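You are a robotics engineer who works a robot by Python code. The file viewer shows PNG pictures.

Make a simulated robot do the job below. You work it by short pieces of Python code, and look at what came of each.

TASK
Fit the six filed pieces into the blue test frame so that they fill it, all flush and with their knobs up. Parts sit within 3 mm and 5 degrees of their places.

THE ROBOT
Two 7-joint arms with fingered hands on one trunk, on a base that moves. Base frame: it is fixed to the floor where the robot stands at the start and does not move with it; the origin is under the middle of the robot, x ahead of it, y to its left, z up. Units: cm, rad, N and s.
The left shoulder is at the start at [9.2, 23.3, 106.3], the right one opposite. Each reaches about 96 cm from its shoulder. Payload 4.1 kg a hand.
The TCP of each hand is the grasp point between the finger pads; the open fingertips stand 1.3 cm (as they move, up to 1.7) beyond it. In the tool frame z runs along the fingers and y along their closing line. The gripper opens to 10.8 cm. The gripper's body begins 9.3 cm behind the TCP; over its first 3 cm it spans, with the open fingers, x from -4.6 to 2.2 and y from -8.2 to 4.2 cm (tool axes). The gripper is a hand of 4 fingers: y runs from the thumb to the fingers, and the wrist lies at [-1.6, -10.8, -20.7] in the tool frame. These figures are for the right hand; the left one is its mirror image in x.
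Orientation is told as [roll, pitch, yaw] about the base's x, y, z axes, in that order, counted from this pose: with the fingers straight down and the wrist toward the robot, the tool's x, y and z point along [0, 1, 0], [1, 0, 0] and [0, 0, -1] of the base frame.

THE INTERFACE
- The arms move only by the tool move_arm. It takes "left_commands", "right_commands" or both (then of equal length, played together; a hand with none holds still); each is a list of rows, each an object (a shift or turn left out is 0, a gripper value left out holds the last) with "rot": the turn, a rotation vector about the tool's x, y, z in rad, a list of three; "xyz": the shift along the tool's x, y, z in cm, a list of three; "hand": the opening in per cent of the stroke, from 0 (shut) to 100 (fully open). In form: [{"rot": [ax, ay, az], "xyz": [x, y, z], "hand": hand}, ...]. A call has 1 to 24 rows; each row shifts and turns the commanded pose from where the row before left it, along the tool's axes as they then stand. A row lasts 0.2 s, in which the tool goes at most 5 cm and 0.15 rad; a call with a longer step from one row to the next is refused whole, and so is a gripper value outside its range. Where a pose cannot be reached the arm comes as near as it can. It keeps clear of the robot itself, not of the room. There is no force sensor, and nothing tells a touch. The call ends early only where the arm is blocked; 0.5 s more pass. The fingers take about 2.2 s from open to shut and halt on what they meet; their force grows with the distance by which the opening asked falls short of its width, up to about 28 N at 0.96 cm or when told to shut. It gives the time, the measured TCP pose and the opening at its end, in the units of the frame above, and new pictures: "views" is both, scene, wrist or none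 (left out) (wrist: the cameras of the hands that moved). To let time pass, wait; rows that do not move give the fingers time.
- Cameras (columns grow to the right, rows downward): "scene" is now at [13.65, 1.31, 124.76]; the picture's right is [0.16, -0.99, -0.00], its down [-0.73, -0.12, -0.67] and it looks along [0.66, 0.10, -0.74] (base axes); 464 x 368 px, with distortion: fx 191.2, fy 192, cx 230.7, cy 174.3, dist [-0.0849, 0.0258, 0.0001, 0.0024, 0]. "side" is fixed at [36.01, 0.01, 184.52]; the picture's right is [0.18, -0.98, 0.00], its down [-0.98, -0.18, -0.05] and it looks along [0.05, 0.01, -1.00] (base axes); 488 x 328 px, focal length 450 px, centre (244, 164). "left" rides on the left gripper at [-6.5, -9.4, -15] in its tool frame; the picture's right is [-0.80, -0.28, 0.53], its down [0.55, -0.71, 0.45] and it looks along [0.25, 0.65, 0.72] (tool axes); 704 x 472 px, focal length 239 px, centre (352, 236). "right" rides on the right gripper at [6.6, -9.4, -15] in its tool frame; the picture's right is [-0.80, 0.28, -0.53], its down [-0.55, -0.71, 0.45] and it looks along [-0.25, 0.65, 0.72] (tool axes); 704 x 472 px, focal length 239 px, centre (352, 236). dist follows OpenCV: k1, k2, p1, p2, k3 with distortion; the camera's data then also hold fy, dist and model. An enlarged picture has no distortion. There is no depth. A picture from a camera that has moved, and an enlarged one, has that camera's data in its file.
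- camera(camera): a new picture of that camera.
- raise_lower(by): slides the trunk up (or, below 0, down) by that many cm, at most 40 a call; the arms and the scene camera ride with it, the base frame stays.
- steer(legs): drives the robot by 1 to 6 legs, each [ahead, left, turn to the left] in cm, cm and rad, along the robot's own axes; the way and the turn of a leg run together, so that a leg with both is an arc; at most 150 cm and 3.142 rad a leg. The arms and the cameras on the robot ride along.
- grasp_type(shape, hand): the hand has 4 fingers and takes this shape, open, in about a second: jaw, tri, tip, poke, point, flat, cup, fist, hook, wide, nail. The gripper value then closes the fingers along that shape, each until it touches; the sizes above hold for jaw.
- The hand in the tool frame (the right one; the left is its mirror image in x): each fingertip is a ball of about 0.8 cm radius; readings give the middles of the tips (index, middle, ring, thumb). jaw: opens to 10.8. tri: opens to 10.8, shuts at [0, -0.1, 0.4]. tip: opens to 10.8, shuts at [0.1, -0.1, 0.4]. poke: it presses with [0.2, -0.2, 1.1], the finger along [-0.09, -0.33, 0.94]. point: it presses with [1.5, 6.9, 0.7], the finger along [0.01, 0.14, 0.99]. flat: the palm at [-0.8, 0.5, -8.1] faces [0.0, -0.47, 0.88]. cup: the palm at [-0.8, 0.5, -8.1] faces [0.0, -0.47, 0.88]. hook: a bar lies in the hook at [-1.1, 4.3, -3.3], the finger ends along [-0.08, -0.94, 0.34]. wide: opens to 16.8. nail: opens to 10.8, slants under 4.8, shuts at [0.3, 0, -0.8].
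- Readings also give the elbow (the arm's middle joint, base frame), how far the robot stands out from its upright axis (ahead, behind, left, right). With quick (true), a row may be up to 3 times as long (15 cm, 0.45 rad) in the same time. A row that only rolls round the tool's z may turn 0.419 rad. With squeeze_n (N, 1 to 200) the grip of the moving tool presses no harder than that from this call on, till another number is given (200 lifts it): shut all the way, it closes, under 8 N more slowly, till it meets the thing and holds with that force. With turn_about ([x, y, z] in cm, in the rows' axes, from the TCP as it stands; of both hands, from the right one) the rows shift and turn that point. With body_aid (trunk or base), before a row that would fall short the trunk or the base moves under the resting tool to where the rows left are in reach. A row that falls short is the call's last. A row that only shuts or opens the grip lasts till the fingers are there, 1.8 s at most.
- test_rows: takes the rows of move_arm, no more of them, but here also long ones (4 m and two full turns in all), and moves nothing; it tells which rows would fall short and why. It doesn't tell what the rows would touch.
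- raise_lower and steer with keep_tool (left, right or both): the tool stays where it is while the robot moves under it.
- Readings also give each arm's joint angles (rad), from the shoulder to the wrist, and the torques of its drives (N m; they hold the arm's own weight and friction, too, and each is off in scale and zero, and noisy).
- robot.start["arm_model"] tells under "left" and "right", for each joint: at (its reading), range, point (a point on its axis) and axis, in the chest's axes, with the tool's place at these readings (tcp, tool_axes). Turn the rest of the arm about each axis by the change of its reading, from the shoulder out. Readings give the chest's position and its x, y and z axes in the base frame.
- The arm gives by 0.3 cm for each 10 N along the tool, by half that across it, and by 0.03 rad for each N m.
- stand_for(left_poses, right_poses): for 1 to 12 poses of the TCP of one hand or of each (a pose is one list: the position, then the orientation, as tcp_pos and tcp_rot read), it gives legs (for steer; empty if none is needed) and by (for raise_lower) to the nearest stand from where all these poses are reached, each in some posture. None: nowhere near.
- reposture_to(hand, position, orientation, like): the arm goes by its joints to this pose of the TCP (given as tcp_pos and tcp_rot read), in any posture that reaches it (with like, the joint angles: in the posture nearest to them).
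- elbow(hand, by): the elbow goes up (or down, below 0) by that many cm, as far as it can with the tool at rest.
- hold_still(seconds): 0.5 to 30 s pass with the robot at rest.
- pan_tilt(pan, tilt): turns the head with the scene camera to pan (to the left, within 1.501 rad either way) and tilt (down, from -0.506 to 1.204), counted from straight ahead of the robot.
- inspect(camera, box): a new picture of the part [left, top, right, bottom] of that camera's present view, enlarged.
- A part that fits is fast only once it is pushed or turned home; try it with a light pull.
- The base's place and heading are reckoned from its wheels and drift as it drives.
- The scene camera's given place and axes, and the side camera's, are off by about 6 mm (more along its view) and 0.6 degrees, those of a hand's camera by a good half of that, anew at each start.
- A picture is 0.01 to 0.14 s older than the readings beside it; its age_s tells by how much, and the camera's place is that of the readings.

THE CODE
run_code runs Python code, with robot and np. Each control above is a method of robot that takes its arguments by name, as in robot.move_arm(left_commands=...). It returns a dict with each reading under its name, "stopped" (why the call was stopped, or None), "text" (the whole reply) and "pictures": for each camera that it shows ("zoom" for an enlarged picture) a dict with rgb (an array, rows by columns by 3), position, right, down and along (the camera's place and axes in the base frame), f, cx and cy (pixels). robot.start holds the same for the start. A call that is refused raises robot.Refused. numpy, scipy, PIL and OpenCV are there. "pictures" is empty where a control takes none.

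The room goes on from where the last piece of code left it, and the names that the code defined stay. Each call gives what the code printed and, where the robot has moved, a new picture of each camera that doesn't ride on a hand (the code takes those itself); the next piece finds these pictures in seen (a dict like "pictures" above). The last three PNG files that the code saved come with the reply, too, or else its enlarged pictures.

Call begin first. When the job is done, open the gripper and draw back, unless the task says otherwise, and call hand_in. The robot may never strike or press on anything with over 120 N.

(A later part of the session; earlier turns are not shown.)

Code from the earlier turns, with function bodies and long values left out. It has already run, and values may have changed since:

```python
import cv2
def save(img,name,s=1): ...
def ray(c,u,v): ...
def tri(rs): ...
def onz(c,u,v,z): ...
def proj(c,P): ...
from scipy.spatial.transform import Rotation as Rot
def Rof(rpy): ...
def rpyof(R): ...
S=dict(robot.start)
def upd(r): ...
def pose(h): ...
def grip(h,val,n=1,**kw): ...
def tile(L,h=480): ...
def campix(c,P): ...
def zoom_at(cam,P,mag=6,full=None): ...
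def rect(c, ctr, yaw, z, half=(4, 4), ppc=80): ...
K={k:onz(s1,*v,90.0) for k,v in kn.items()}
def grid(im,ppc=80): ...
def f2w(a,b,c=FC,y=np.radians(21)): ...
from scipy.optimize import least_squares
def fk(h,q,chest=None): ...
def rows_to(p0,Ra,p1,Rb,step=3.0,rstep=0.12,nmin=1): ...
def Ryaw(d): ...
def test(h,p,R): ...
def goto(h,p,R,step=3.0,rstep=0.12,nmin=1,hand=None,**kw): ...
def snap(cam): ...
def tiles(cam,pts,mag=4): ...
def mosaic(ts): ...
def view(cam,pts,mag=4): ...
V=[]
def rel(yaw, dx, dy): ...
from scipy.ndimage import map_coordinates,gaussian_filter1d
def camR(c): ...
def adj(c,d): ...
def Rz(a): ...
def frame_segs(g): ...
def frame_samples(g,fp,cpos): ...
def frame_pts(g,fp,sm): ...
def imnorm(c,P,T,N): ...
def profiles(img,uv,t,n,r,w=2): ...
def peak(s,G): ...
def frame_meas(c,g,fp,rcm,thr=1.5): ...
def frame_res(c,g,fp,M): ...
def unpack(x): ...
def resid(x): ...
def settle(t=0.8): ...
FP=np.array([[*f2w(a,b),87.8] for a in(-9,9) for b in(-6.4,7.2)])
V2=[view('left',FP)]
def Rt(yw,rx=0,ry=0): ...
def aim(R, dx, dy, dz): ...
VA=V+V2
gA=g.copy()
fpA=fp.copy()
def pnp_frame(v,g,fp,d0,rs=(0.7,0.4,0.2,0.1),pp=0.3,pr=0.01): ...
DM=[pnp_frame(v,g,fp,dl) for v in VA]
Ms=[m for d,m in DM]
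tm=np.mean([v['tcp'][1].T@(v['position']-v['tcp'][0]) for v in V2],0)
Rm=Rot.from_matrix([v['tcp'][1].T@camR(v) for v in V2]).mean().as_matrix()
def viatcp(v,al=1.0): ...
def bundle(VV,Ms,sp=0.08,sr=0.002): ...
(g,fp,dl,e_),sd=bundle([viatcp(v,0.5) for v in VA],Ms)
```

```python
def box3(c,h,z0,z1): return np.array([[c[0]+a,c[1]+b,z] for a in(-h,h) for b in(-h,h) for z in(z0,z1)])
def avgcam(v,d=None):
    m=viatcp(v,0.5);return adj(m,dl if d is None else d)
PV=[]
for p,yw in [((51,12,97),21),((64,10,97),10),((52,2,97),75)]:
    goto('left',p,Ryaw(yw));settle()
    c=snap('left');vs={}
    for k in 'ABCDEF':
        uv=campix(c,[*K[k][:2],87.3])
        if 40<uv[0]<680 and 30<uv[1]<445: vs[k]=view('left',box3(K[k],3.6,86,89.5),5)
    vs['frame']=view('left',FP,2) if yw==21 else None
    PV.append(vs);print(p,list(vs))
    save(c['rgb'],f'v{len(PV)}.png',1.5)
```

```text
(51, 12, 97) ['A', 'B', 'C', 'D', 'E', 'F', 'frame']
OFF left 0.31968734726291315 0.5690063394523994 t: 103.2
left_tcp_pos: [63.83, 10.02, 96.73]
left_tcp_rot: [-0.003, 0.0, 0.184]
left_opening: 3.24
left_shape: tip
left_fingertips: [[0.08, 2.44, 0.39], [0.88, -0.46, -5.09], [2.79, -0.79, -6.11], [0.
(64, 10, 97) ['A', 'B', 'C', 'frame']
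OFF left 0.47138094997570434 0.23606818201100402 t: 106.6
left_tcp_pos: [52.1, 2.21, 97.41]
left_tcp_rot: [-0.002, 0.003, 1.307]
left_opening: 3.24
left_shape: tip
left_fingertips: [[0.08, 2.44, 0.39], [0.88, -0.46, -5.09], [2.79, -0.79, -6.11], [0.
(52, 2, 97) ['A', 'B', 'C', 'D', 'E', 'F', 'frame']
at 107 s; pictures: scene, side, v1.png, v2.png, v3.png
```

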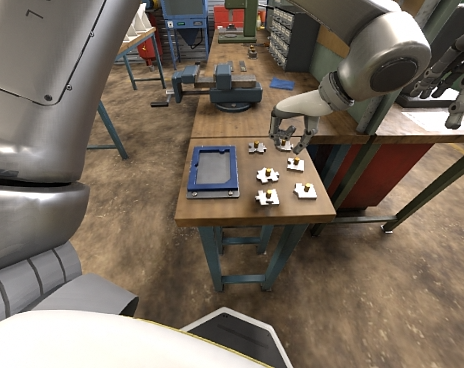

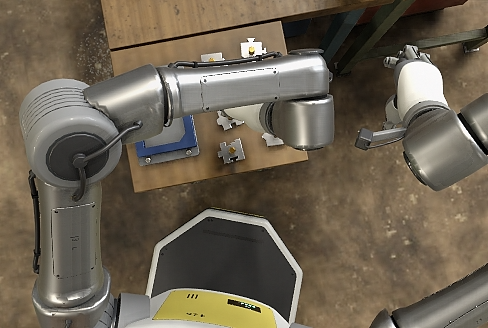

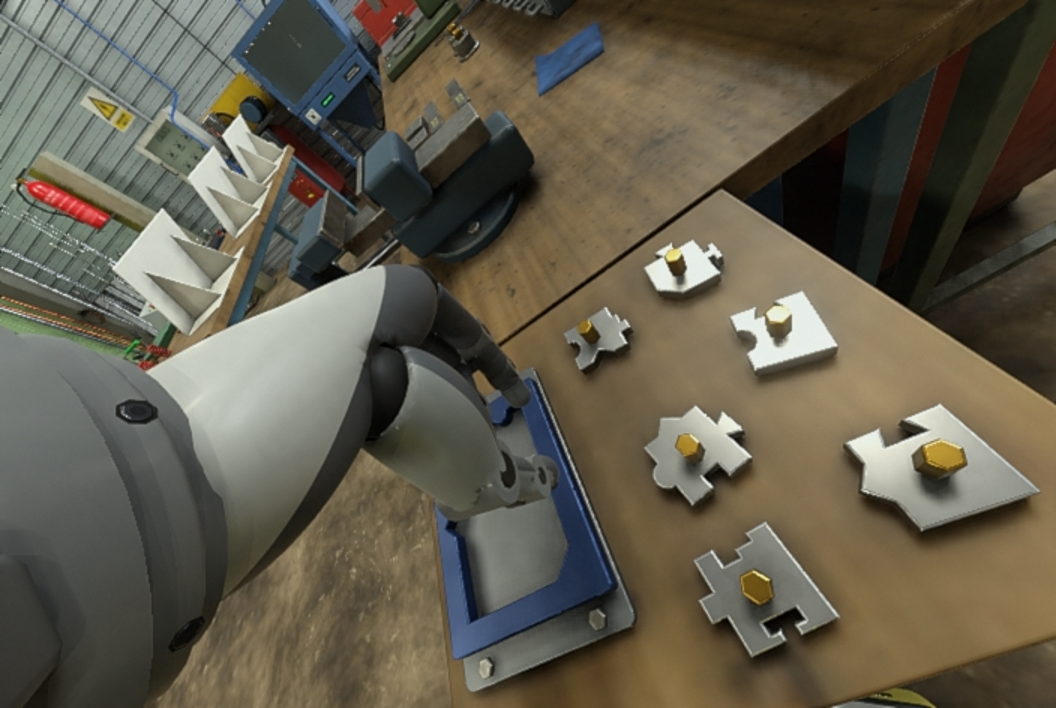

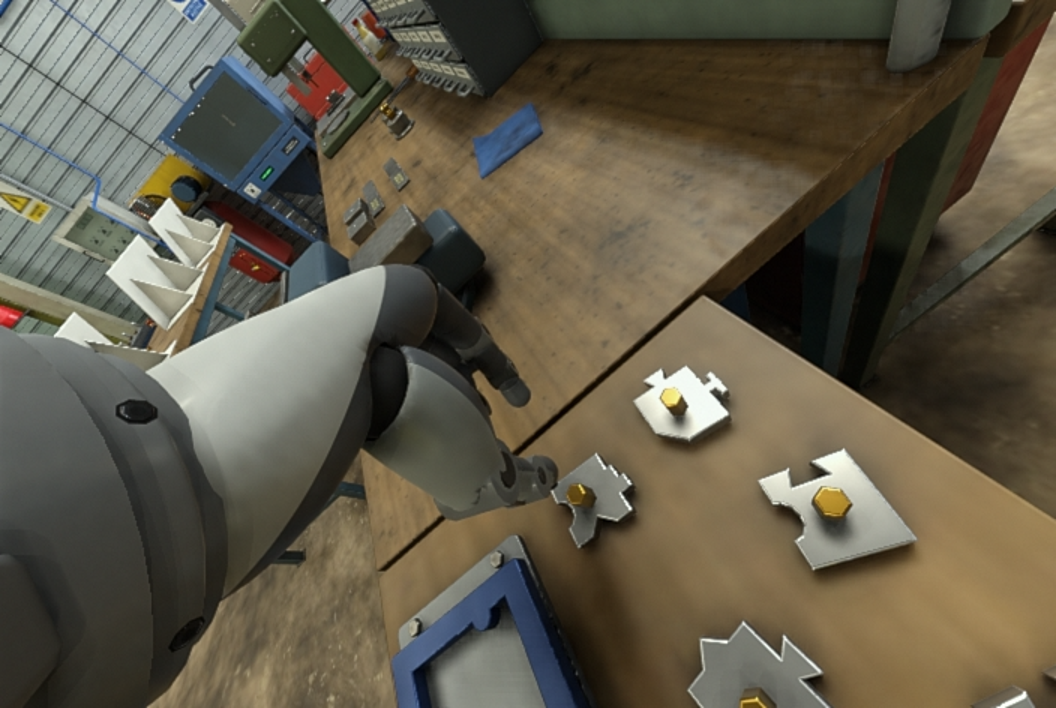

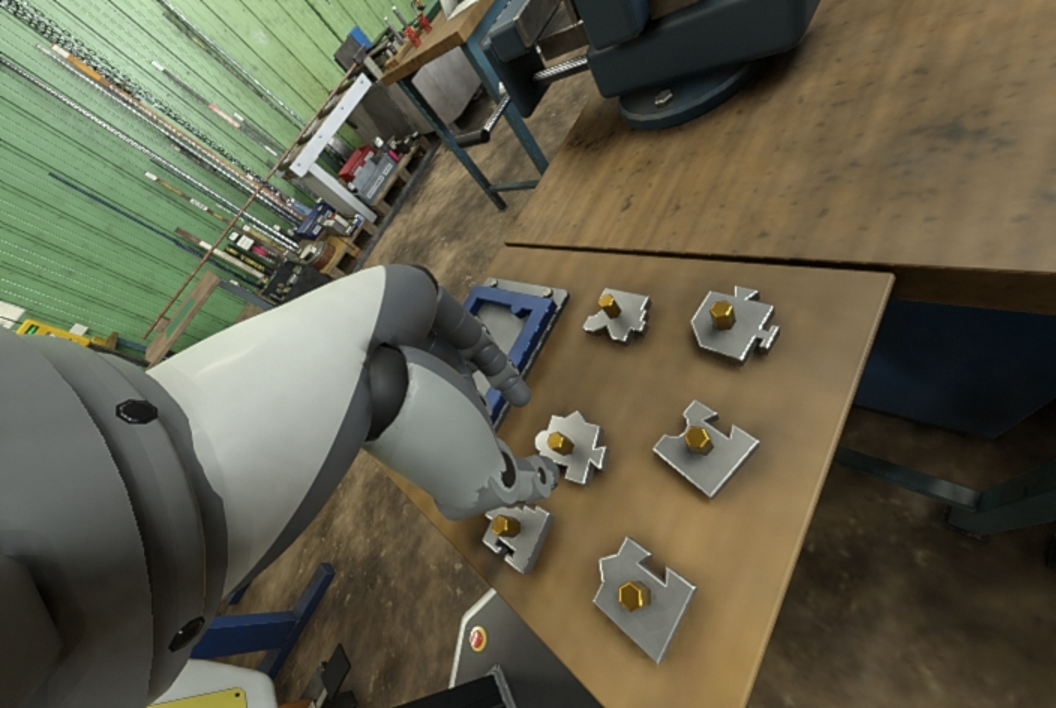

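```python
PAR=dict(pitch=4.6,off=0.05,d=0.9,tri=1.0,rnd=0.85,sq=0.6,dn=0.48,dh=0.92,tn=0.33,th=0.9,tv=0.45,st=1.0,sv=0.45,ch=1.6,H=1.2,kr=0.75,kh=2.2)
def prof(kind,p):
    d=p['d']
    if kind=='tri': return [(-p['tri'],0),(0,d),(p['tri'],0)]
    if kind=='rnd': return [(-p['rnd']*np.cos(a),p.get('rd',d)*np.sin(a)) for a in np.linspace(0,np.pi,7)]
    if kind=='sq': return [(-p['sq'],0),(-p['sq'],d),(p['sq'],d),(p['sq'],0)]
    if kind=='dov': return [(-p['dn'],0),(-p['dh'],d),(p['dh'],d),(p['dn'],0)]
    if kind=='T': return [(-p['tn'],0),(-p['tn'],p['tv']),(-p['th'],p['tv']),(-p['th'],d),(p['th'],d),(p['th'],p['tv']),(p['tn'],p['tv']),(p['tn'],0)]
    if kind=='stN': return [(-p['st'],0),(-p['st'],p['sv']),(0,p['sv']),(0,d),(p['st'],d),(p['st'],0)]
    if kind=='stS': return [(-p['st'],0),(-p['st'],d),(0,d),(0,p['sv']),(p['st'],p['sv']),(p['st'],0)]
SIDES={'E':[None,None,('dov',-1),('tri',1)],'A':[('rnd',-1),('tri',-1),('stS',1),None],'D':[('dov',1),('tri',1),('rnd',1),('sq',-1)],
 'F':[('stN',-1),('sq',1),('T',-1),None],'C':[('rnd',-1),None,None,('dov',-1)],'B':[('T',1),('dov',1),None,None]}  # N,W,S,E
CELL={'E':(1,.5),'A':(1,-.5),'D':(0,.5),'F':(0,-.5),'C':(-1,.5),'B':(-1,-.5)}
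def offset(P,o): # CCW polygon, o>0 outwards
    t=np.roll(P,-1,0)-P;t/=np.linalg.norm(t,axis=1)[:,None];n=np.c_[t[:,1],-t[:,0]];m=np.roll(n,1,0)
    return P+o*(n+m)/(1+(n*m).sum(1))[:,None]
def poly(k,p=None):
    p=p or PAR;h=p['pitch']/2;out=[]
    for i,sd in enumerate(SIDES[k]):
        n=np.array([np.cos(i*np.pi/2),np.sin(i*np.pi/2)]).round();t=np.array([-n[1],n[0]])
        if k=='B' and i==3: out+= [np.array([-h,-h+p['ch']]),np.array([-h+p['ch'],-h])]
        else: out.append(n*h-t*h)
        if sd: out+=[n*(h+sd[1]*v)+t*u for u,v in prof(sd[0],p)]
    return offset(np.array(out),-p['off'])
def hexk(p=None):
    p=p or PAR;a=np.radians(30+60*np.arange(6));return p['kr']*np.c_[np.cos(a),np.sin(a)]
# piece pose: [x,y,z(top face),yaw,rx,ry]
def PR(q): return Rot.from_rotvec([q[4],q[5],0]).as_matrix()@Rz(q[3])
def p2w(q,P2,z): return np.c_[P2,np.zeros(len(P2))+z]@PR(q).T+q[:3]
def drawpoly(im,c,P,col,s=1,closed=True):
    uv=(proj(c,P)*s-0.5)*16;cv2.polylines(im,[uv.round().astype(np.int32)],closed,col,1,cv2.LINE_AA,4)
def overlay(c,items,s=1,crop=None,frame=False,bottom=True):
    im=cv2.resize(c['rgb'],None,fx=s,fy=s,interpolation=cv2.INTER_CUBIC).copy()
    for k,q in items:
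        drawpoly(im,c,p2w(q,poly(k),0),(255,0,0),s)
        if bottom: drawpoly(im,c,p2w(q,poly(k),-PAR['H']),(0,255,0),s)
        drawpoly(im,c,p2w(q,hexk(),PAR['kh']),(0,0,255),s)
    if frame:
        for sg in frame_segs(g): drawpoly(im,c,np.c_[sg,[-g[8]]*2]@Rz(fp[3]).T+fp[:3],(255,255,0),s,False)
    if crop is not None:
        uv=proj(c,crop)*s;lo=np.maximum(uv.min(0),0).astype(int);hi=uv.max(0).astype(int);im=im[lo[1]:hi[1],lo[0]:hi[0]]
    return im
turn={'A':-90,'B':90,'C':-90,'D':90,'E':180,'F':0}
yaw0={'A':17.6,'B':13.2,'C':4.5,'D':31.8,'E':17.4,'F':24.1}
cpx={'A':(317,308),'B':(327,313),'C':(326,304),'D':(327,312),'E':(334,316),'F':(318,326)}
Q={}
for k in 'ABCDEF':
    y0=np.radians({'A':17.5,'B':13,'C':5.5,'D':32,'E':17.5,'F':24}[k])
    c=f2w((320-cpx[k][1])/80,(320-cpx[k][0])/80,K[k][:2],y0)
    Q[k]=np.array([c[0]+0.65,c[1]-0.05,87.4,np.radians(yaw0[k]-turn[k]),0,0])
save(tile([overlay(avgcam(PV[0][k]),[(k,Q[k])]) for k in 'DEF'],600),'a.png')
save(tile([overlay(avgcam(PV[2][k]),[(k,Q[k])]) for k in 'ABC'],600),'b.png')
```

```text
at 107 s; pictures: none, as the robot has not moved
```

View /workdir/runs/start0/a.png

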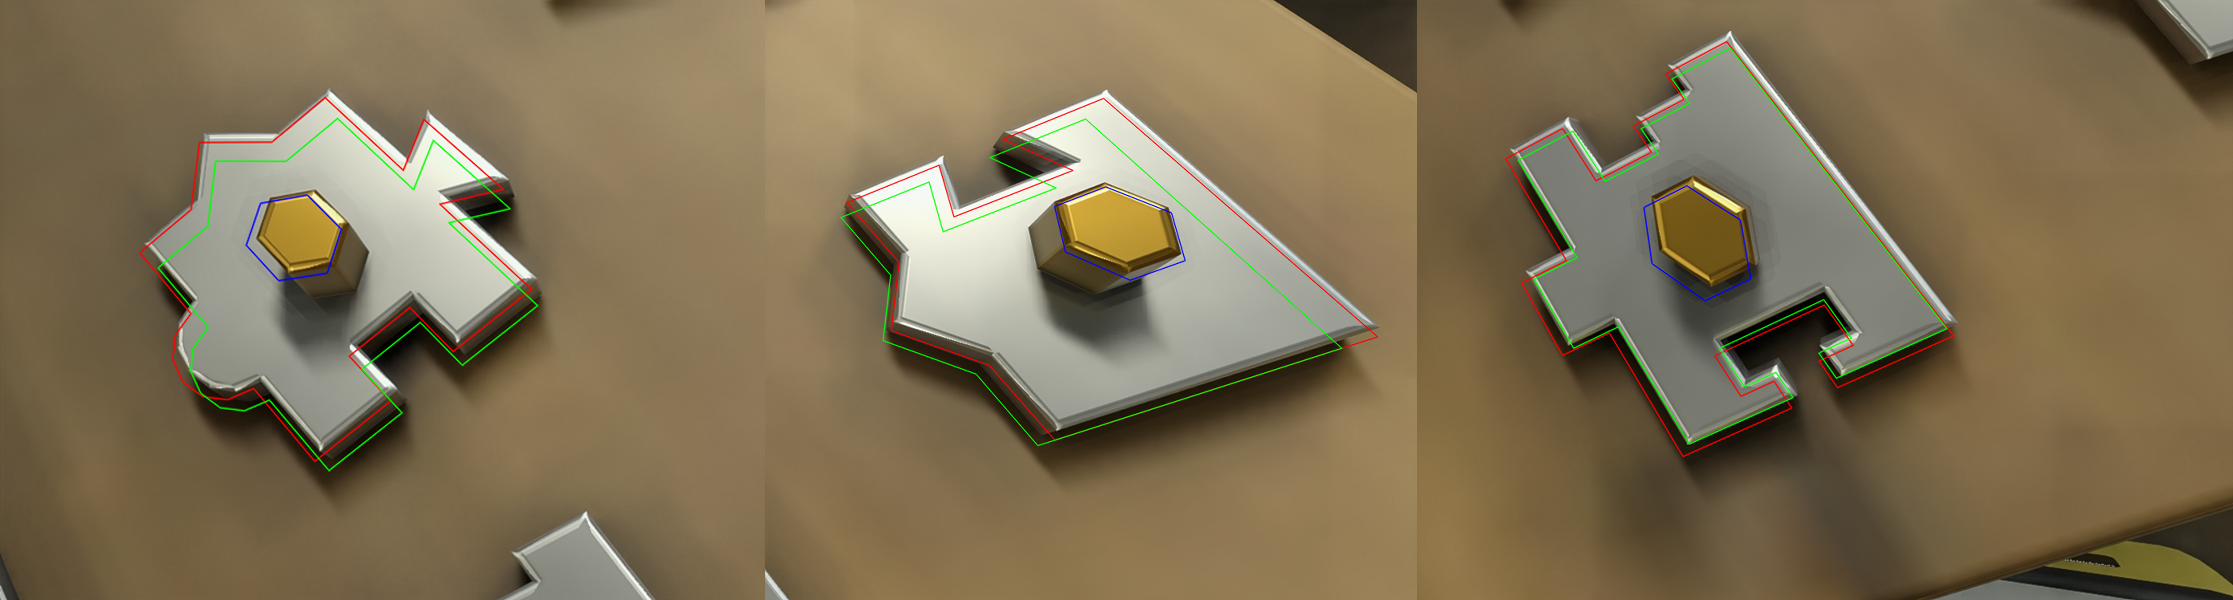

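View /workdir/runs/start0/b.png

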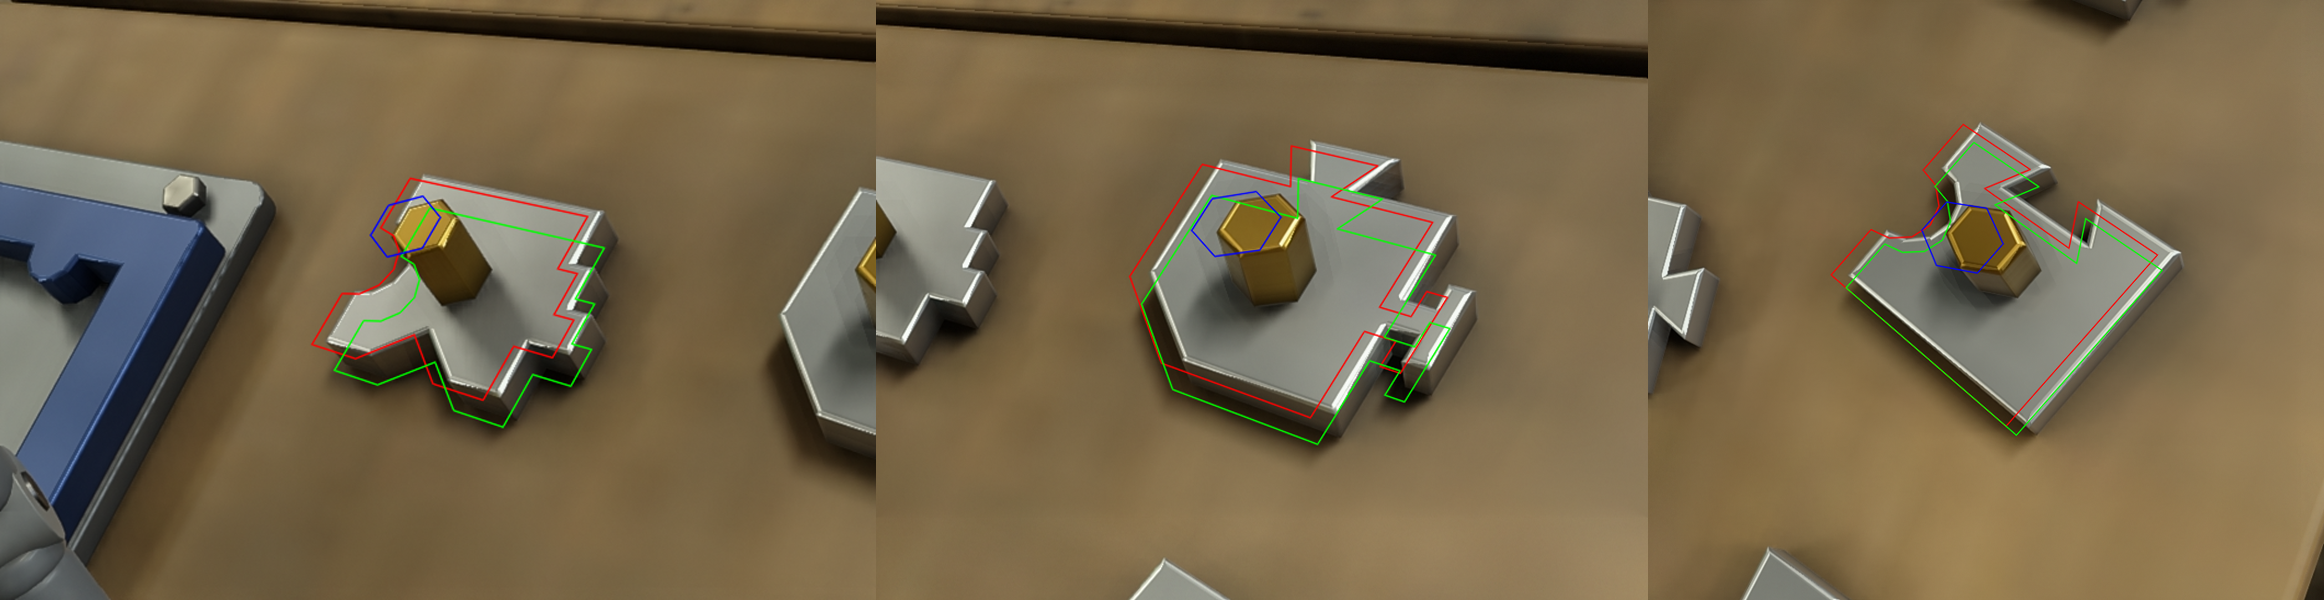

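```python
from matplotlib.path import Path as MPath
```

```text
Traceback (most recent call last):
  File "code17", line 2, in <module>
    from matplotlib.path import Path as MPath
ModuleNotFoundError: No module named 'matplotlib'
at 107 s; pictures: none, as the robot has not moved
```

```python
CB=0.06
def inpoly(P,pts):
    x,y=pts[...,0],pts[...,1];ins=np.zeros(x.shape,bool)
    for a,b in zip(P,np.roll(P,-1,0)):
        if a[1]!=b[1]: ins^=((a[1]>y)!=(b[1]>y))&(x<(b[0]-a[0])*(y-a[1])/(b[1]-a[1])+a[0])
    return ins
def hidden_by(k,q,Pw,cpos,grow=0.0,body=True):
    R=PR(q);P=(Pw-q[:3])@R;c=(cpos-q[:3])@R;d=c-P;d/=d[:,2:3];hid=np.zeros(len(P),bool)
    pl=offset(poly(k),-0.01);hx=offset(hexk(),0.06+grow)
    if body:
      for z in np.linspace(-PAR['H'],-CB,9):
        hid|=(z>P[:,2]+0.04)&inpoly(pl,(P+d*(z-P[:,2:3]))[:,:2])
    for z in np.linspace(0,PAR['kh'],10):
        hid|=(z>P[:,2]+0.15)&inpoly(hx,(P+d*(z-P[:,2:3]))[:,:2])
    return hid
def piece_pts(k,q,sm,p=None):
    p=p or PAR;pl=poly(k,p);hx=hexk(p);i=sm[:,0].astype(int);ty=sm[:,2]
    a=np.where((ty==3)[:,None],hx[i%6],pl[i%len(pl)]);b=np.where((ty==3)[:,None],hx[(i+1)%6],pl[(i+1)%len(pl)])
    t=(b-a)/np.linalg.norm(b-a,axis=1)[:,None];R=PR(q)
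    z=np.select([ty==2,ty==3],[-p['H']+p.get('bb',0),p['kh']-CB],-CB)
    return np.c_[a+(b-a)*sm[:,1:2],z]@R.T+q[:3],np.c_[t,0*z]@R.T,np.c_[t[:,1],-t[:,0],0*z]@R.T
def piece_samples(k,q,cpos,types=(0,1,3),ds=0.08):
    cl=(cpos-q[:3])@PR(q);out=[]
    for P,kn in((poly(k),0),(hexk(),1)):
        for i,(a,b) in enumerate(zip(P,np.roll(P,-1,0))):
            L=np.linalg.norm(b-a);t=(b-a)/L;n=np.array([t[1],-t[0]])
            for s in np.arange(0.12,L-0.11,ds):
                d=(cl[:2]-a-t*s)@n/cl[2]
                if kn: out.append((i,s/L,3))
                elif d<0: out.append((i,s/L,0))
                elif d>0.08: out+=[(i,s/L,1),(i,s/L,2)]
    sm=np.array(out);sm=sm[np.isin(sm[:,2],types)]
    P,T,N=piece_pts(k,q,sm);return sm[~hidden_by(k,q,P,cpos)]
def edge_pick(img,uv,t,n,ppc,rcm,thr=3.0,frac=0.45):
    r=max(3,int(np.ceil(rcm*np.median(ppc))))+2;G=0
    for ch in range(3):
        s,pr=profiles(img[...,ch],uv,t,n,r,2);G=G+(gaussian_filter1d(pr,1.2,axis=1,order=1,mode='nearest')*2)**2
    G=np.sqrt(G/3)*np.exp(-0.5*(s/(r*0.8))**2)
    pk=np.zeros_like(G,bool);pk[:,1:-1]=(G[:,1:-1]>=G[:,:-2])&(G[:,1:-1]>G[:,2:])
    mx=(G*pk).max(1);good=pk&(G>=frac*mx[:,None])
    i=len(s)-1-good[:,::-1].argmax(1);i=np.clip(i,1,len(s)-2);j=np.arange(len(G))
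    a,b,c_=G[j,i-1],G[j,i],G[j,i+1];d=np.clip(0.5*(a-c_)/np.minimum(a-2*b+c_,-1e-9),-1,1)
    return s[i]+d*0.5,mx>thr
def piece_meas(c,k,q,rcm,types=(0,1,3),occ=None):
    sm=piece_samples(k,q,c['position'],types);P,T,N=piece_pts(k,q,sm)
    if occ is not None:
        kp=~occ(c,P);sm,P,T,N=sm[kp],P[kp],T[kp],N[kp]
    if len(sm)<3: return dict(sm=np.zeros((0,3)),m=np.zeros((0,2)),n=np.zeros((0,2)),ppc=np.zeros(0),w=np.zeros(0))
    uv,t,n,ppc=imnorm(c,P,T,N)
    if 'f32' not in c: c['f32']=c['rgb'].astype(np.float32)
    o,ok=edge_pick(c['f32'],uv,t,n,ppc,rcm);m=uv+n*o[:,None];H,W=c['rgb'].shape[:2]
    ok&=(m[:,0]>4)&(m[:,0]<W-4)&(m[:,1]>4)&(m[:,1]<H-4)
    w=np.select([sm[:,2]==0,sm[:,2]==1,sm[:,2]==2],[1,0.6,0.6],0.6)*np.clip(ppc/45,0.5,1)
    return dict(sm=sm[ok],m=m[ok],n=n[ok],ppc=ppc[ok],w=w[ok])
def piece_res(c,k,q,M,p=None):
    if len(M['sm'])==0: return np.zeros(0)
    P,_,_=piece_pts(k,q,M['sm'],p);return ((proj(c,P)-M['m'])*M['n']).sum(1)/M['ppc']*M['w']
def fit_piece(cs,k,q0,sig,rs=(0.5,0.3,0.15,0.1,0.07),types=(0,1,3),occ=None,qp=None):
    q=q0.copy();sig=np.array(sig,float);qp=q0 if qp is None else qp
    for rcm in rs:
        MM=[piece_meas(c,k,q,rcm,types,occ) for c in cs]
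        sc=max(0.015,rcm/6)
        def f(q):
            r=np.concatenate([piece_res(c,k,q,M) for c,M in zip(cs,MM)])/sc
            return np.r_[np.sign(r)*np.sqrt(np.log1p(r*r))*0.5,(q-qp)/sig]
        s=least_squares(f,q,x_scale=np.minimum(sig,[.1,.1,.1,.02,.02,.02]));q=s.x
    rr=[piece_res(c,k,q,M)/np.maximum(M['w'],1e-9) for c,M in zip(cs,MM)]
    info=[(len(r),round(float(np.mean(np.abs(r)<0.03)),2) if len(r) else 0) for r in rr]
    return q,MM,info,np.sqrt(np.diag(np.linalg.inv(s.jac.T@s.jac)))
PF=[]
for i,vs in enumerate(PV):
    for k in 'ABCDEF':
        if k in vs:
            c=avgcam(vs[k]);q,MM,info,sd=fit_piece([c],k,Q[k],[.5,.5,.5,.05,1e-3,1e-3]);PF.append([i,k,c,q]);print(i,k,q[:3],np.degrees(q[3]).round(2),info)
save(tile([overlay(c,[(k,q)],bottom=False) for i,k,c,q in PF if i==0 and k in 'DEF'],600),'a.png')
save(tile([overlay(c,[(k,q)],bottom=False) for i,k,c,q in PF if i==2 and k in 'ABC'],600),'b.png')
robot.camera(camera='side');
```

```text
0 A [61.8546 11.4153 87.3777] 107.67 [(185, 0.72)]
0 B [66.1956  3.4405 86.9879] -76.41 [(247, 0.72)]
0 C [58.2136 -1.4435 87.1861] 94.76 [(255, 0.76)]
0 D [50.9331  5.3688 87.3223] -58.1 [(288, 0.85)]
0 E [48.9607 -5.0689 87.2084] -162.73 [(231, 0.76)]
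0 F [43.7289  3.6802 87.3114] 24.13 [(302, 0.77)]
1 A [61.9221 11.3983 87.3512] 107.79 [(245, 0.73)]
1 B [65.9932  3.4373 87.2943] -76.44 [(301, 0.85)]
1 C [58.1591 -1.4321 87.4025] 94.79 [(248, 0.82)]
2 A [61.9081 11.331  87.3664] 107.86 [(241, 0.71)]
2 B [65.9856  3.3775 87.3193] -76.31 [(294, 0.74)]
2 C [58.1872 -1.4961 87.2444] 94.93 [(219, 0.76)]
2 D [50.9817  5.3424 87.1762] -58.01 [(229, 0.67)]
2 E [48.992  -5.1708 87.3029] -162.65 [(285, 0.83)]
2 F [43.7754  3.5601 87.2237] 24.11 [(260, 0.58)]
at 107 s; pictures: none, as the robot has not moved
```

```python
PAR['rd']=0.9;PAR['bb']=0.0
keys=['off','d','tri','rnd','rd','sq','dn','dh','tn','th','tv','st','sv','ch','H','kr','kh']
for it,rcm in enumerate([0.12,0.08,0.06]):
    MM=[piece_meas(c,k,q,rcm,(0,1,2,3)) for i,k,c,q in PF]
    x0=np.r_[[PAR[k] for k in keys],np.concatenate([q[:4] for i,k,c,q in PF])]
    def f(x):
        p=dict(PAR);p.update(zip(keys,x));qq=x[len(keys):].reshape(-1,4)
        r=np.concatenate([piece_res(c,k,np.r_[qi,0,0],M,p) for (i,k,c,q),M,qi in zip(PF,MM,qq)])/0.02
        return np.r_[np.sign(r)*np.sqrt(np.log1p(r*r))*0.5,(x-x0)[:len(keys)]/0.1,(qq[:,2]-87.3)/0.15]
    s=least_squares(f,x0,max_nfev=15);PAR.update(zip(keys,map(float,s.x)))
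    for e,qi in zip(PF,s.x[len(keys):].reshape(-1,4)): e[3]=np.r_[qi,0,0]
    print({k:round(PAR[k],3) for k in keys})
for i,k,c,q in PF: print(i,k,q[:3],np.degrees(q[3]).round(2))
def ov(c,k,q,s=2,**kw): return overlay(c,[(k,q)],s,crop=np.r_[p2w(q,offset(poly(k),0.4),0),p2w(q,offset(poly(k),0.4),-1.2),p2w(q,hexk()*1.3,2.3)],**kw)
save(tile([ov(c,k,q) for i,k,c,q in PF if i==0 and k in 'DF'],700),'c.png')
save(tile([ov(c,k,q) for i,k,c,q in PF if i==2 and k in 'ABC'],600),'d.png')
```

```text
{'off': 0.045, 'd': 0.903, 'tri': 1.0, 'rnd': 0.903, 'rd': 0.89, 'sq': 0.604, 'dn': 0.503, 'dh': 0.897, 'tn': 0.339, 'th': 0.881, 'tv': 0.449, 'st': 1.003, 'sv': 0.434, 'ch': 1.603, 'H': 1.202, 'kr': 0.732, 'kh': 2.03}
{'off': 0.045, 'd': 0.903, 'tri': 0.998, 'rnd': 0.907, 'rd': 0.889, 'sq': 0.604, 'dn': 0.503, 'dh': 0.891, 'tn': 0.338, 'th': 0.879, 'tv': 0.449, 'st': 1.003, 'sv': 0.435, 'ch': 1.604, 'H': 1.202, 'kr': 0.733, 'kh': 2.015}
{'off': 0.045, 'd': 0.904, 'tri': 0.998, 'rnd': 0.907, 'rd': 0.89, 'sq': 0.602, 'dn': 0.502, 'dh': 0.892, 'tn': 0.337, 'th': 0.879, 'tv': 0.45, 'st': 1.003, 'sv': 0.436, 'ch': 1.605, 'H': 1.2, 'kr': 0.734, 'kh': 2.013}
0 A [61.9415 11.473  87.2552] 107.62
0 B [66.1585  3.4464 87.0298] -76.34
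0 C [58.1916 -1.4328 87.2131] 94.75
0 D [50.9577  5.3805 87.2465] -58.19
0 E [48.9594 -5.0634 87.2092] -162.79
0 F [43.7312  3.6826 87.2674] 24.15
1 A [61.9433 11.4367 87.272 ] 107.68
1 B [65.9922  3.4367 87.2843] -76.46
1 C [58.167  -1.4432 87.337 ] 94.76
2 A [61.9294 11.4185 87.2667] 107.92
2 B [65.9885  3.3837 87.3021] -76.38
2 C [58.1823 -1.5025 87.2528] 94.85
2 D [50.9709  5.3488 87.1927] -58.21
2 E [49.0109 -5.1768 87.33  ] -162.64
2 F [43.7791  3.5707 87.2958] 24.17
at 107 s; pictures: c.png
```

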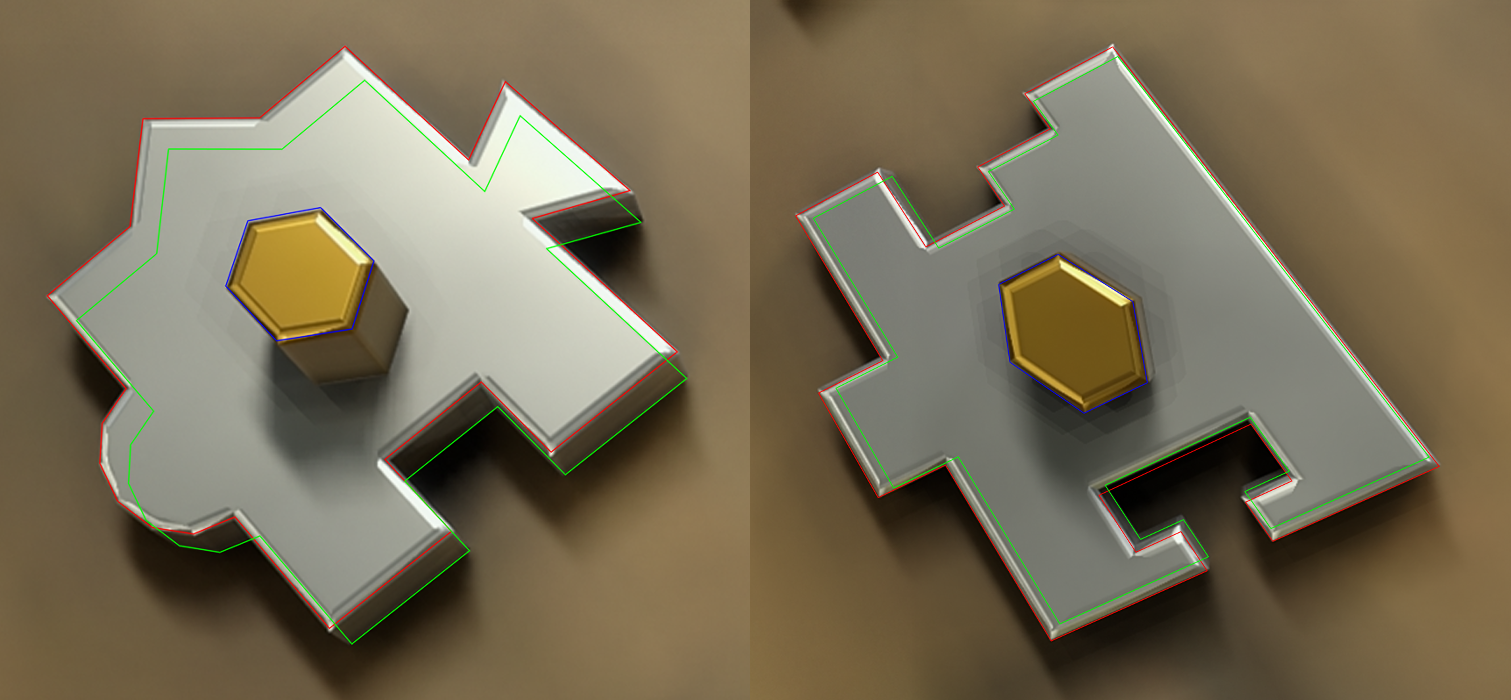

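```python
for k in 'ABCDEF':
    Q[k]=np.median([q for i,kk,c,q in PF if kk==k],0)
gA=g*6.95/g[0];gA[7]=1.2
def resid(x):
    fp_,dl_,e=x[:4],x[4:10],x[10:].reshape(-1,6)
    r=[frame_res(adj(v,dl_+ei),gA,fp_,M)/0.03 for v,M,ei in zip(VV,Ms,e)]
    return np.concatenate(r+[dl_[:3]/0.4,dl_[3:]/0.007,(e[:,:3]/0.05).ravel(),(e[:,3:]/0.0012).ravel()])
VV=[viatcp(v,0.5) for v in VA]
s=least_squares(resid,np.r_[fp,dl,np.zeros(6*len(VV))],x_scale='jac');print(s.x[:10],np.sqrt(np.diag(np.linalg.inv(s.jac.T@s.jac)))[:10]);print(fp,dl)
k='B';print(Q[k],np.degrees(Q[k][3]))
goto('left',[58,3,98],Ryaw(30));goto('left',[*Q[k][:2],96],Ryaw(np.degrees(Q[k][3])+60));goto('left',[*Q[k][:2],92.5],Ryaw(np.degrees(Q[k][3])+60),step=1.5);settle()
def tips(c,im,s=1,h='left'):
    p,R=pose(h)
    for t in np.array(S[h+'_fingertips'])[[0,1,3]]:
        P=p+R@t;uv=proj(c,P)*s;r=0.8*c['f']*s/((P-c['position'])@c['along']);cv2.circle(im,(int(uv[0]),int(uv[1])),int(r),(0,255,255),1,cv2.LINE_AA)
    return im
v=view('left',box3(Q[k],3.6,86,94),5);c=avgcam(v)
q,MM,info,sd=fit_piece([c],k,Q[k],[.2,.2,.1,.01,1e-3,1e-3]);print(q,info,pose('left')[0])
save(tips(c,overlay(c,[(k,q)],1.5),1.5),'a.png')
sc=view('scene',box3(Q[k],3.6,86,95),6);save(tips(sc,overlay(sc,[(k,q)],2),2),'b.png')
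```

```text
[49.0164 20.4913 87.9647  0.3687  0.2287 -0.1952 -0.5315 -0.0033  0.001   0.0022] [0.02   0.0197 0.0913 0.0019 0.0519 0.0451 0.068  0.0011 0.0009 0.0015]
[49.0105 20.4887 87.9528  0.3684] [ 0.196  -0.1965 -0.5937 -0.003   0.0011  0.0022]
[65.9922  3.4367 87.2843 -1.3331  0.      0.    ] -76.38195097934275
[66.0194  3.5089 87.3063 -1.3319  0.0001  0.    ] [(275, 0.88)] [65.98  3.44 92.53]
at 113 s; pictures: scene, side, a.png, b.png
```

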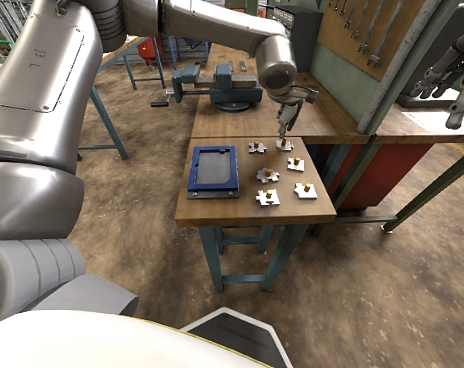

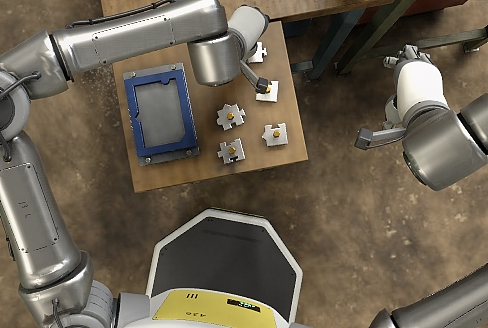

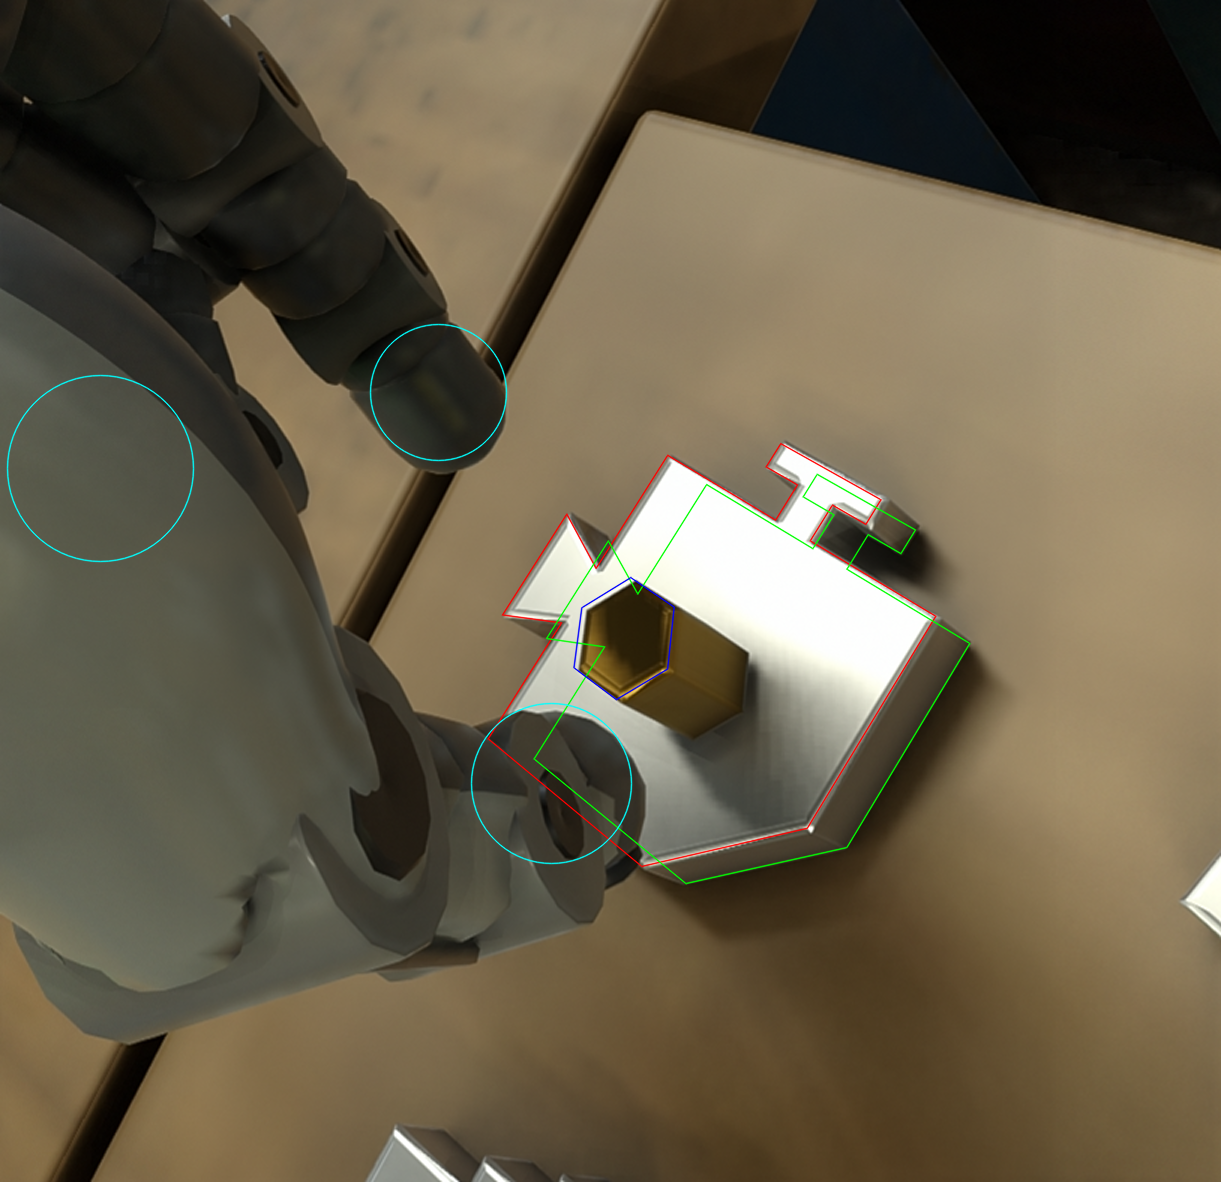

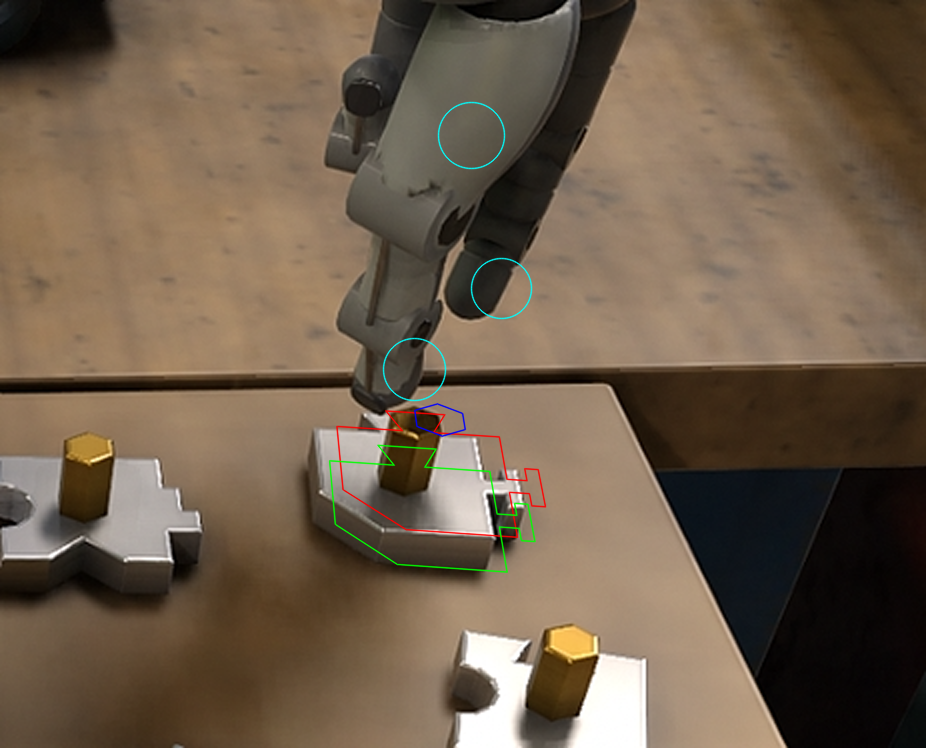

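```python
g=gA.copy();fp=s.x[:4].copy();dl=s.x[4:10].copy()
def tcp_of(c): # tool pose from a calibrated left camera pose
    Rc=Rm@Rot.from_rotvec(dl[3:]).as_matrix();tc=tm+Rm@dl[:3]
    R=camR(c)@Rc.T;return c['position']-R@tc,R
def seg_d(A,B,P0,P1,n=12):
    t=np.linspace(0,1,n)[:,None];C=P0+(P1-P0)*t
    d=B-A;d=d/np.linalg.norm(d,axis=1)[:,None]
    w=C[None]-A[:,None];al=(w*d[:,None]).sum(2);return np.linalg.norm(w-al[...,None]*d[:,None],axis=2).min(1)
def finger_occ(p,R,ft):
    ft=np.array(ft);I=ft[0];T=ft[3]
    caps=[(I,I+[-.1,1.0,-2.2],1.0),(I+[-.1,1.0,-2.2],[-1.0,3.4,-6],1.15),(T,T+[-.2,-.9,-2.0],1.05),(T+[-.2,-.9,-2.0],T+[-.3,-1.7,-4.3],1.3),(T+[-.3,-1.7,-4.3],[-.7,-3.6,-9],2.0),([-.5,-2,-7],[.5,-5,-13],3.0),([1.8,1.5,-4.5],[1.5,2,-9],2.2)]
    def occ(c,P):
        o=np.zeros(len(P),bool);B=np.tile(c['position'],(len(P),1))
        for a,b,r in caps: o|=seg_d(P,B,p+R@np.array(a),p+R@np.array(b))<r
        return o
    return occ
def rel_move(h,dp,dR=np.eye(3),step=1.0,rstep=0.1,nmin=1,hand=None,**kw):
    p,R=pose(h);rows=rows_to(p,R,p+np.array(dp),dR@R,step,rstep,nmin)
    if hand is not None: rows[0]['hand']=hand
    return upd(robot.move_arm(**{h+'_commands':rows},**kw))
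GP=np.array([-0.03,-0.06,0.38]);GH=1.15
def align_pick(k,gy,above,tol=0.04,show=True):
    for it in range(4):
        settle(0.6);v=view('left',box3(Q[k],3.6,86,90),5);c=avgcam(v);p,R=tcp_of(c)
        occ=finger_occ(p,R,S['left_fingertips'])
        q,MM,info,sd=fit_piece([c],k,Q[k],[.2,.2,.04,.02,1e-3,1e-3],types=(0,1,2),occ=occ,rs=(0.3,0.15,0.1,0.07))
        Rt_=Ryaw(np.degrees(q[3])+gy);pt=q[:3]+[0,0,GH+above]-Rt_@GP
        dR=Rt_@R.T;rv=np.degrees(Rot.from_matrix(dR).as_rotvec())
        print('piece',q[:3],np.degrees(q[3]).round(2),info,'err',pt-p,rv)
        if np.abs(pt-p)[:2].max()<tol and abs(pt-p)[2]<0.08 and np.abs(rv).max()<0.5: break
        if it<3: rel_move('left',pt-p,dR,step=0.7)
    if show: save(tips(c,overlay(c,[(k,q)],1.2),1.2),'a.png')
    return q,c
grip('left',28)
q,c=align_pick('B',60,2.2,0.1)
q,c=align_pick('B',60,0.0)
```

```text
piece [66.0256  3.4913 87.2686] -76.23 [(259, 0.92)] err [ 0.2035  0.018  -1.4778] [0.1405 0.2116 0.3226]
piece [65.9745  3.5074 87.2415] -76.14 [(236, 0.94)] err [-0.0949 -0.043  -0.0536] [-0.0463  0.1355 -0.2326]
piece [65.9739  3.506  87.2391] -76.18 [(235, 0.96)] err [-0.0952 -0.045  -2.2558] [-0.0466  0.1348 -0.2705]
piece [65.9286  3.5302 87.2756] -76.16 [(166, 0.93)] err [0.0536 0.0045 0.0247] [-0.0256  0.01    0.326 ]
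piece [66.0051  3.4173 87.293 ] -76.14 [(168, 0.94)] err [ 0.0242 -0.0183 -0.0765] [-0.1153 -0.0276 -0.1449]
at 120 s; pictures: scene, side, a.png
```

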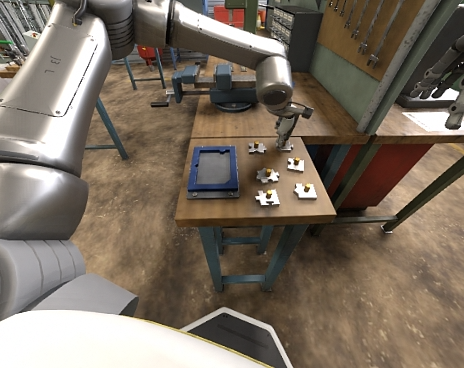

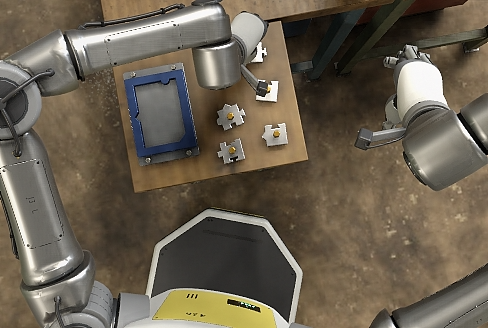

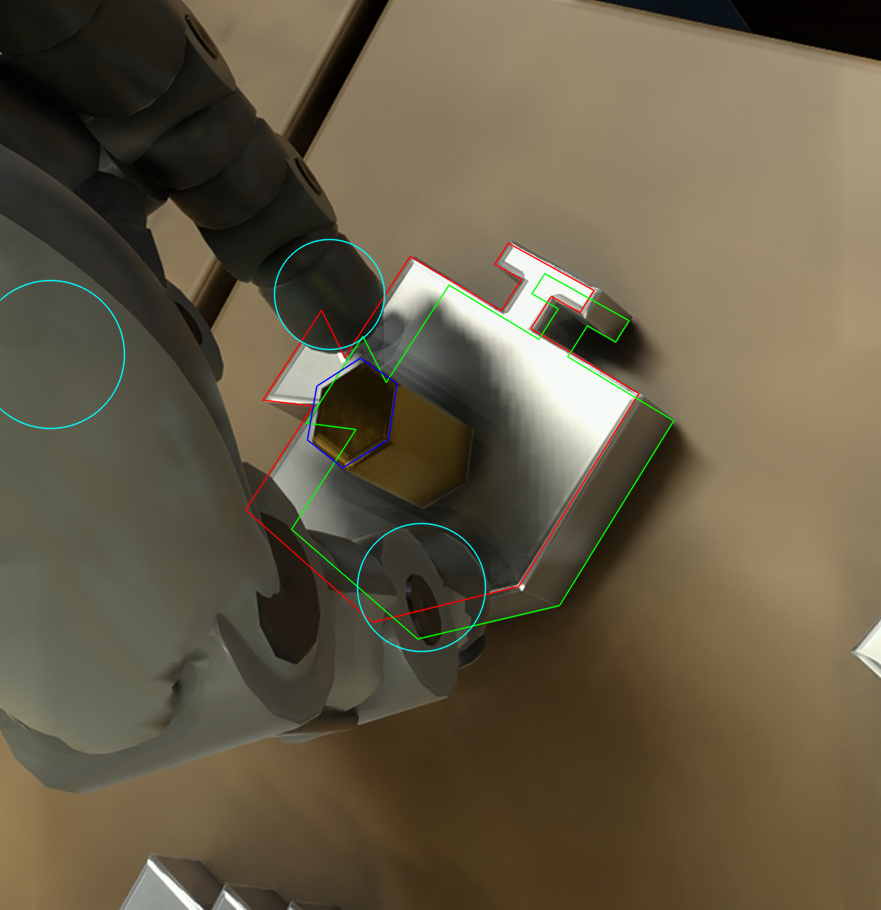

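```python
def q_to_T(q): return q[:3].copy(),PR(q)
def T_to_q(p,R):
    z=R[:,2];ax=np.cross([0,0,1.],z);sn=np.linalg.norm(ax);rv=ax/max(sn,1e-12)*np.arctan2(sn,z[2])
    Y=Rot.from_rotvec(rv).as_matrix().T@R
    return np.r_[p,np.arctan2(Y[1,0],Y[0,0]),rv[:2]]
def in_tool(q,p,R): return R.T@(q[:3]-p),R.T@PR(q)
def from_tool(h,p,R): return T_to_q(p+R@h[0],R@h[1])
def fmt(q): return f"xyz {np.round(q[:3],3)} yaw {np.degrees(q[3]):.2f} tilt {np.degrees(q[4:]).round(2)}"
def meas_held(k,H,sig=(.15,.15,.15,.05,.05,.05),rs=(0.3,0.15,0.1,0.07),name='a.png'):
    p,R=pose('left');q0=from_tool(H,p,R)
    v=view('left',box3(q0,3.6,q0[2]-1.3,q0[2]+2),5);c=avgcam(v);p,R=tcp_of(c);q0=from_tool(H,p,R)
    q,MM,info,sd=fit_piece([c],k,q0,sig,types=(0,1,2),occ=finger_occ(p,R,S['left_fingertips']),rs=rs)
    H2=in_tool(q,p,R);print('held',fmt(q),info,'in tool',H2[0],'sd',sd[:3],np.degrees(sd[3:]))
    if name: save(tips(c,overlay(c,[(k,q)],1.2),1.2),name)
    return H2,q,c
H=in_tool(q,*tcp_of(c));print(H[0])
r=grip('left',0,squeeze_n=7);r=settle(1.5);print(r['left_opening'],r['left_fingertips'])
H,q,c=meas_held('B',H)
```

```text
[-0.0436 -0.0302  1.6064]
0.99 [[-0.18, 1.29, 0.56], [0.93, -0.16, -6.35], [2.75, -0.43, -7.11], [-0.02, -1.28, 0.22]]
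held xyz [65.996  3.378 87.275] yaw -76.16 tilt [0.03 1.15] [(196, 0.91)] in tool [-0.1069 -0.0181  1.6204] sd [0.0324 0.008  0.0695] [0.2025 0.6867 0.4462]
at 123 s; pictures: scene, side, a.png
```

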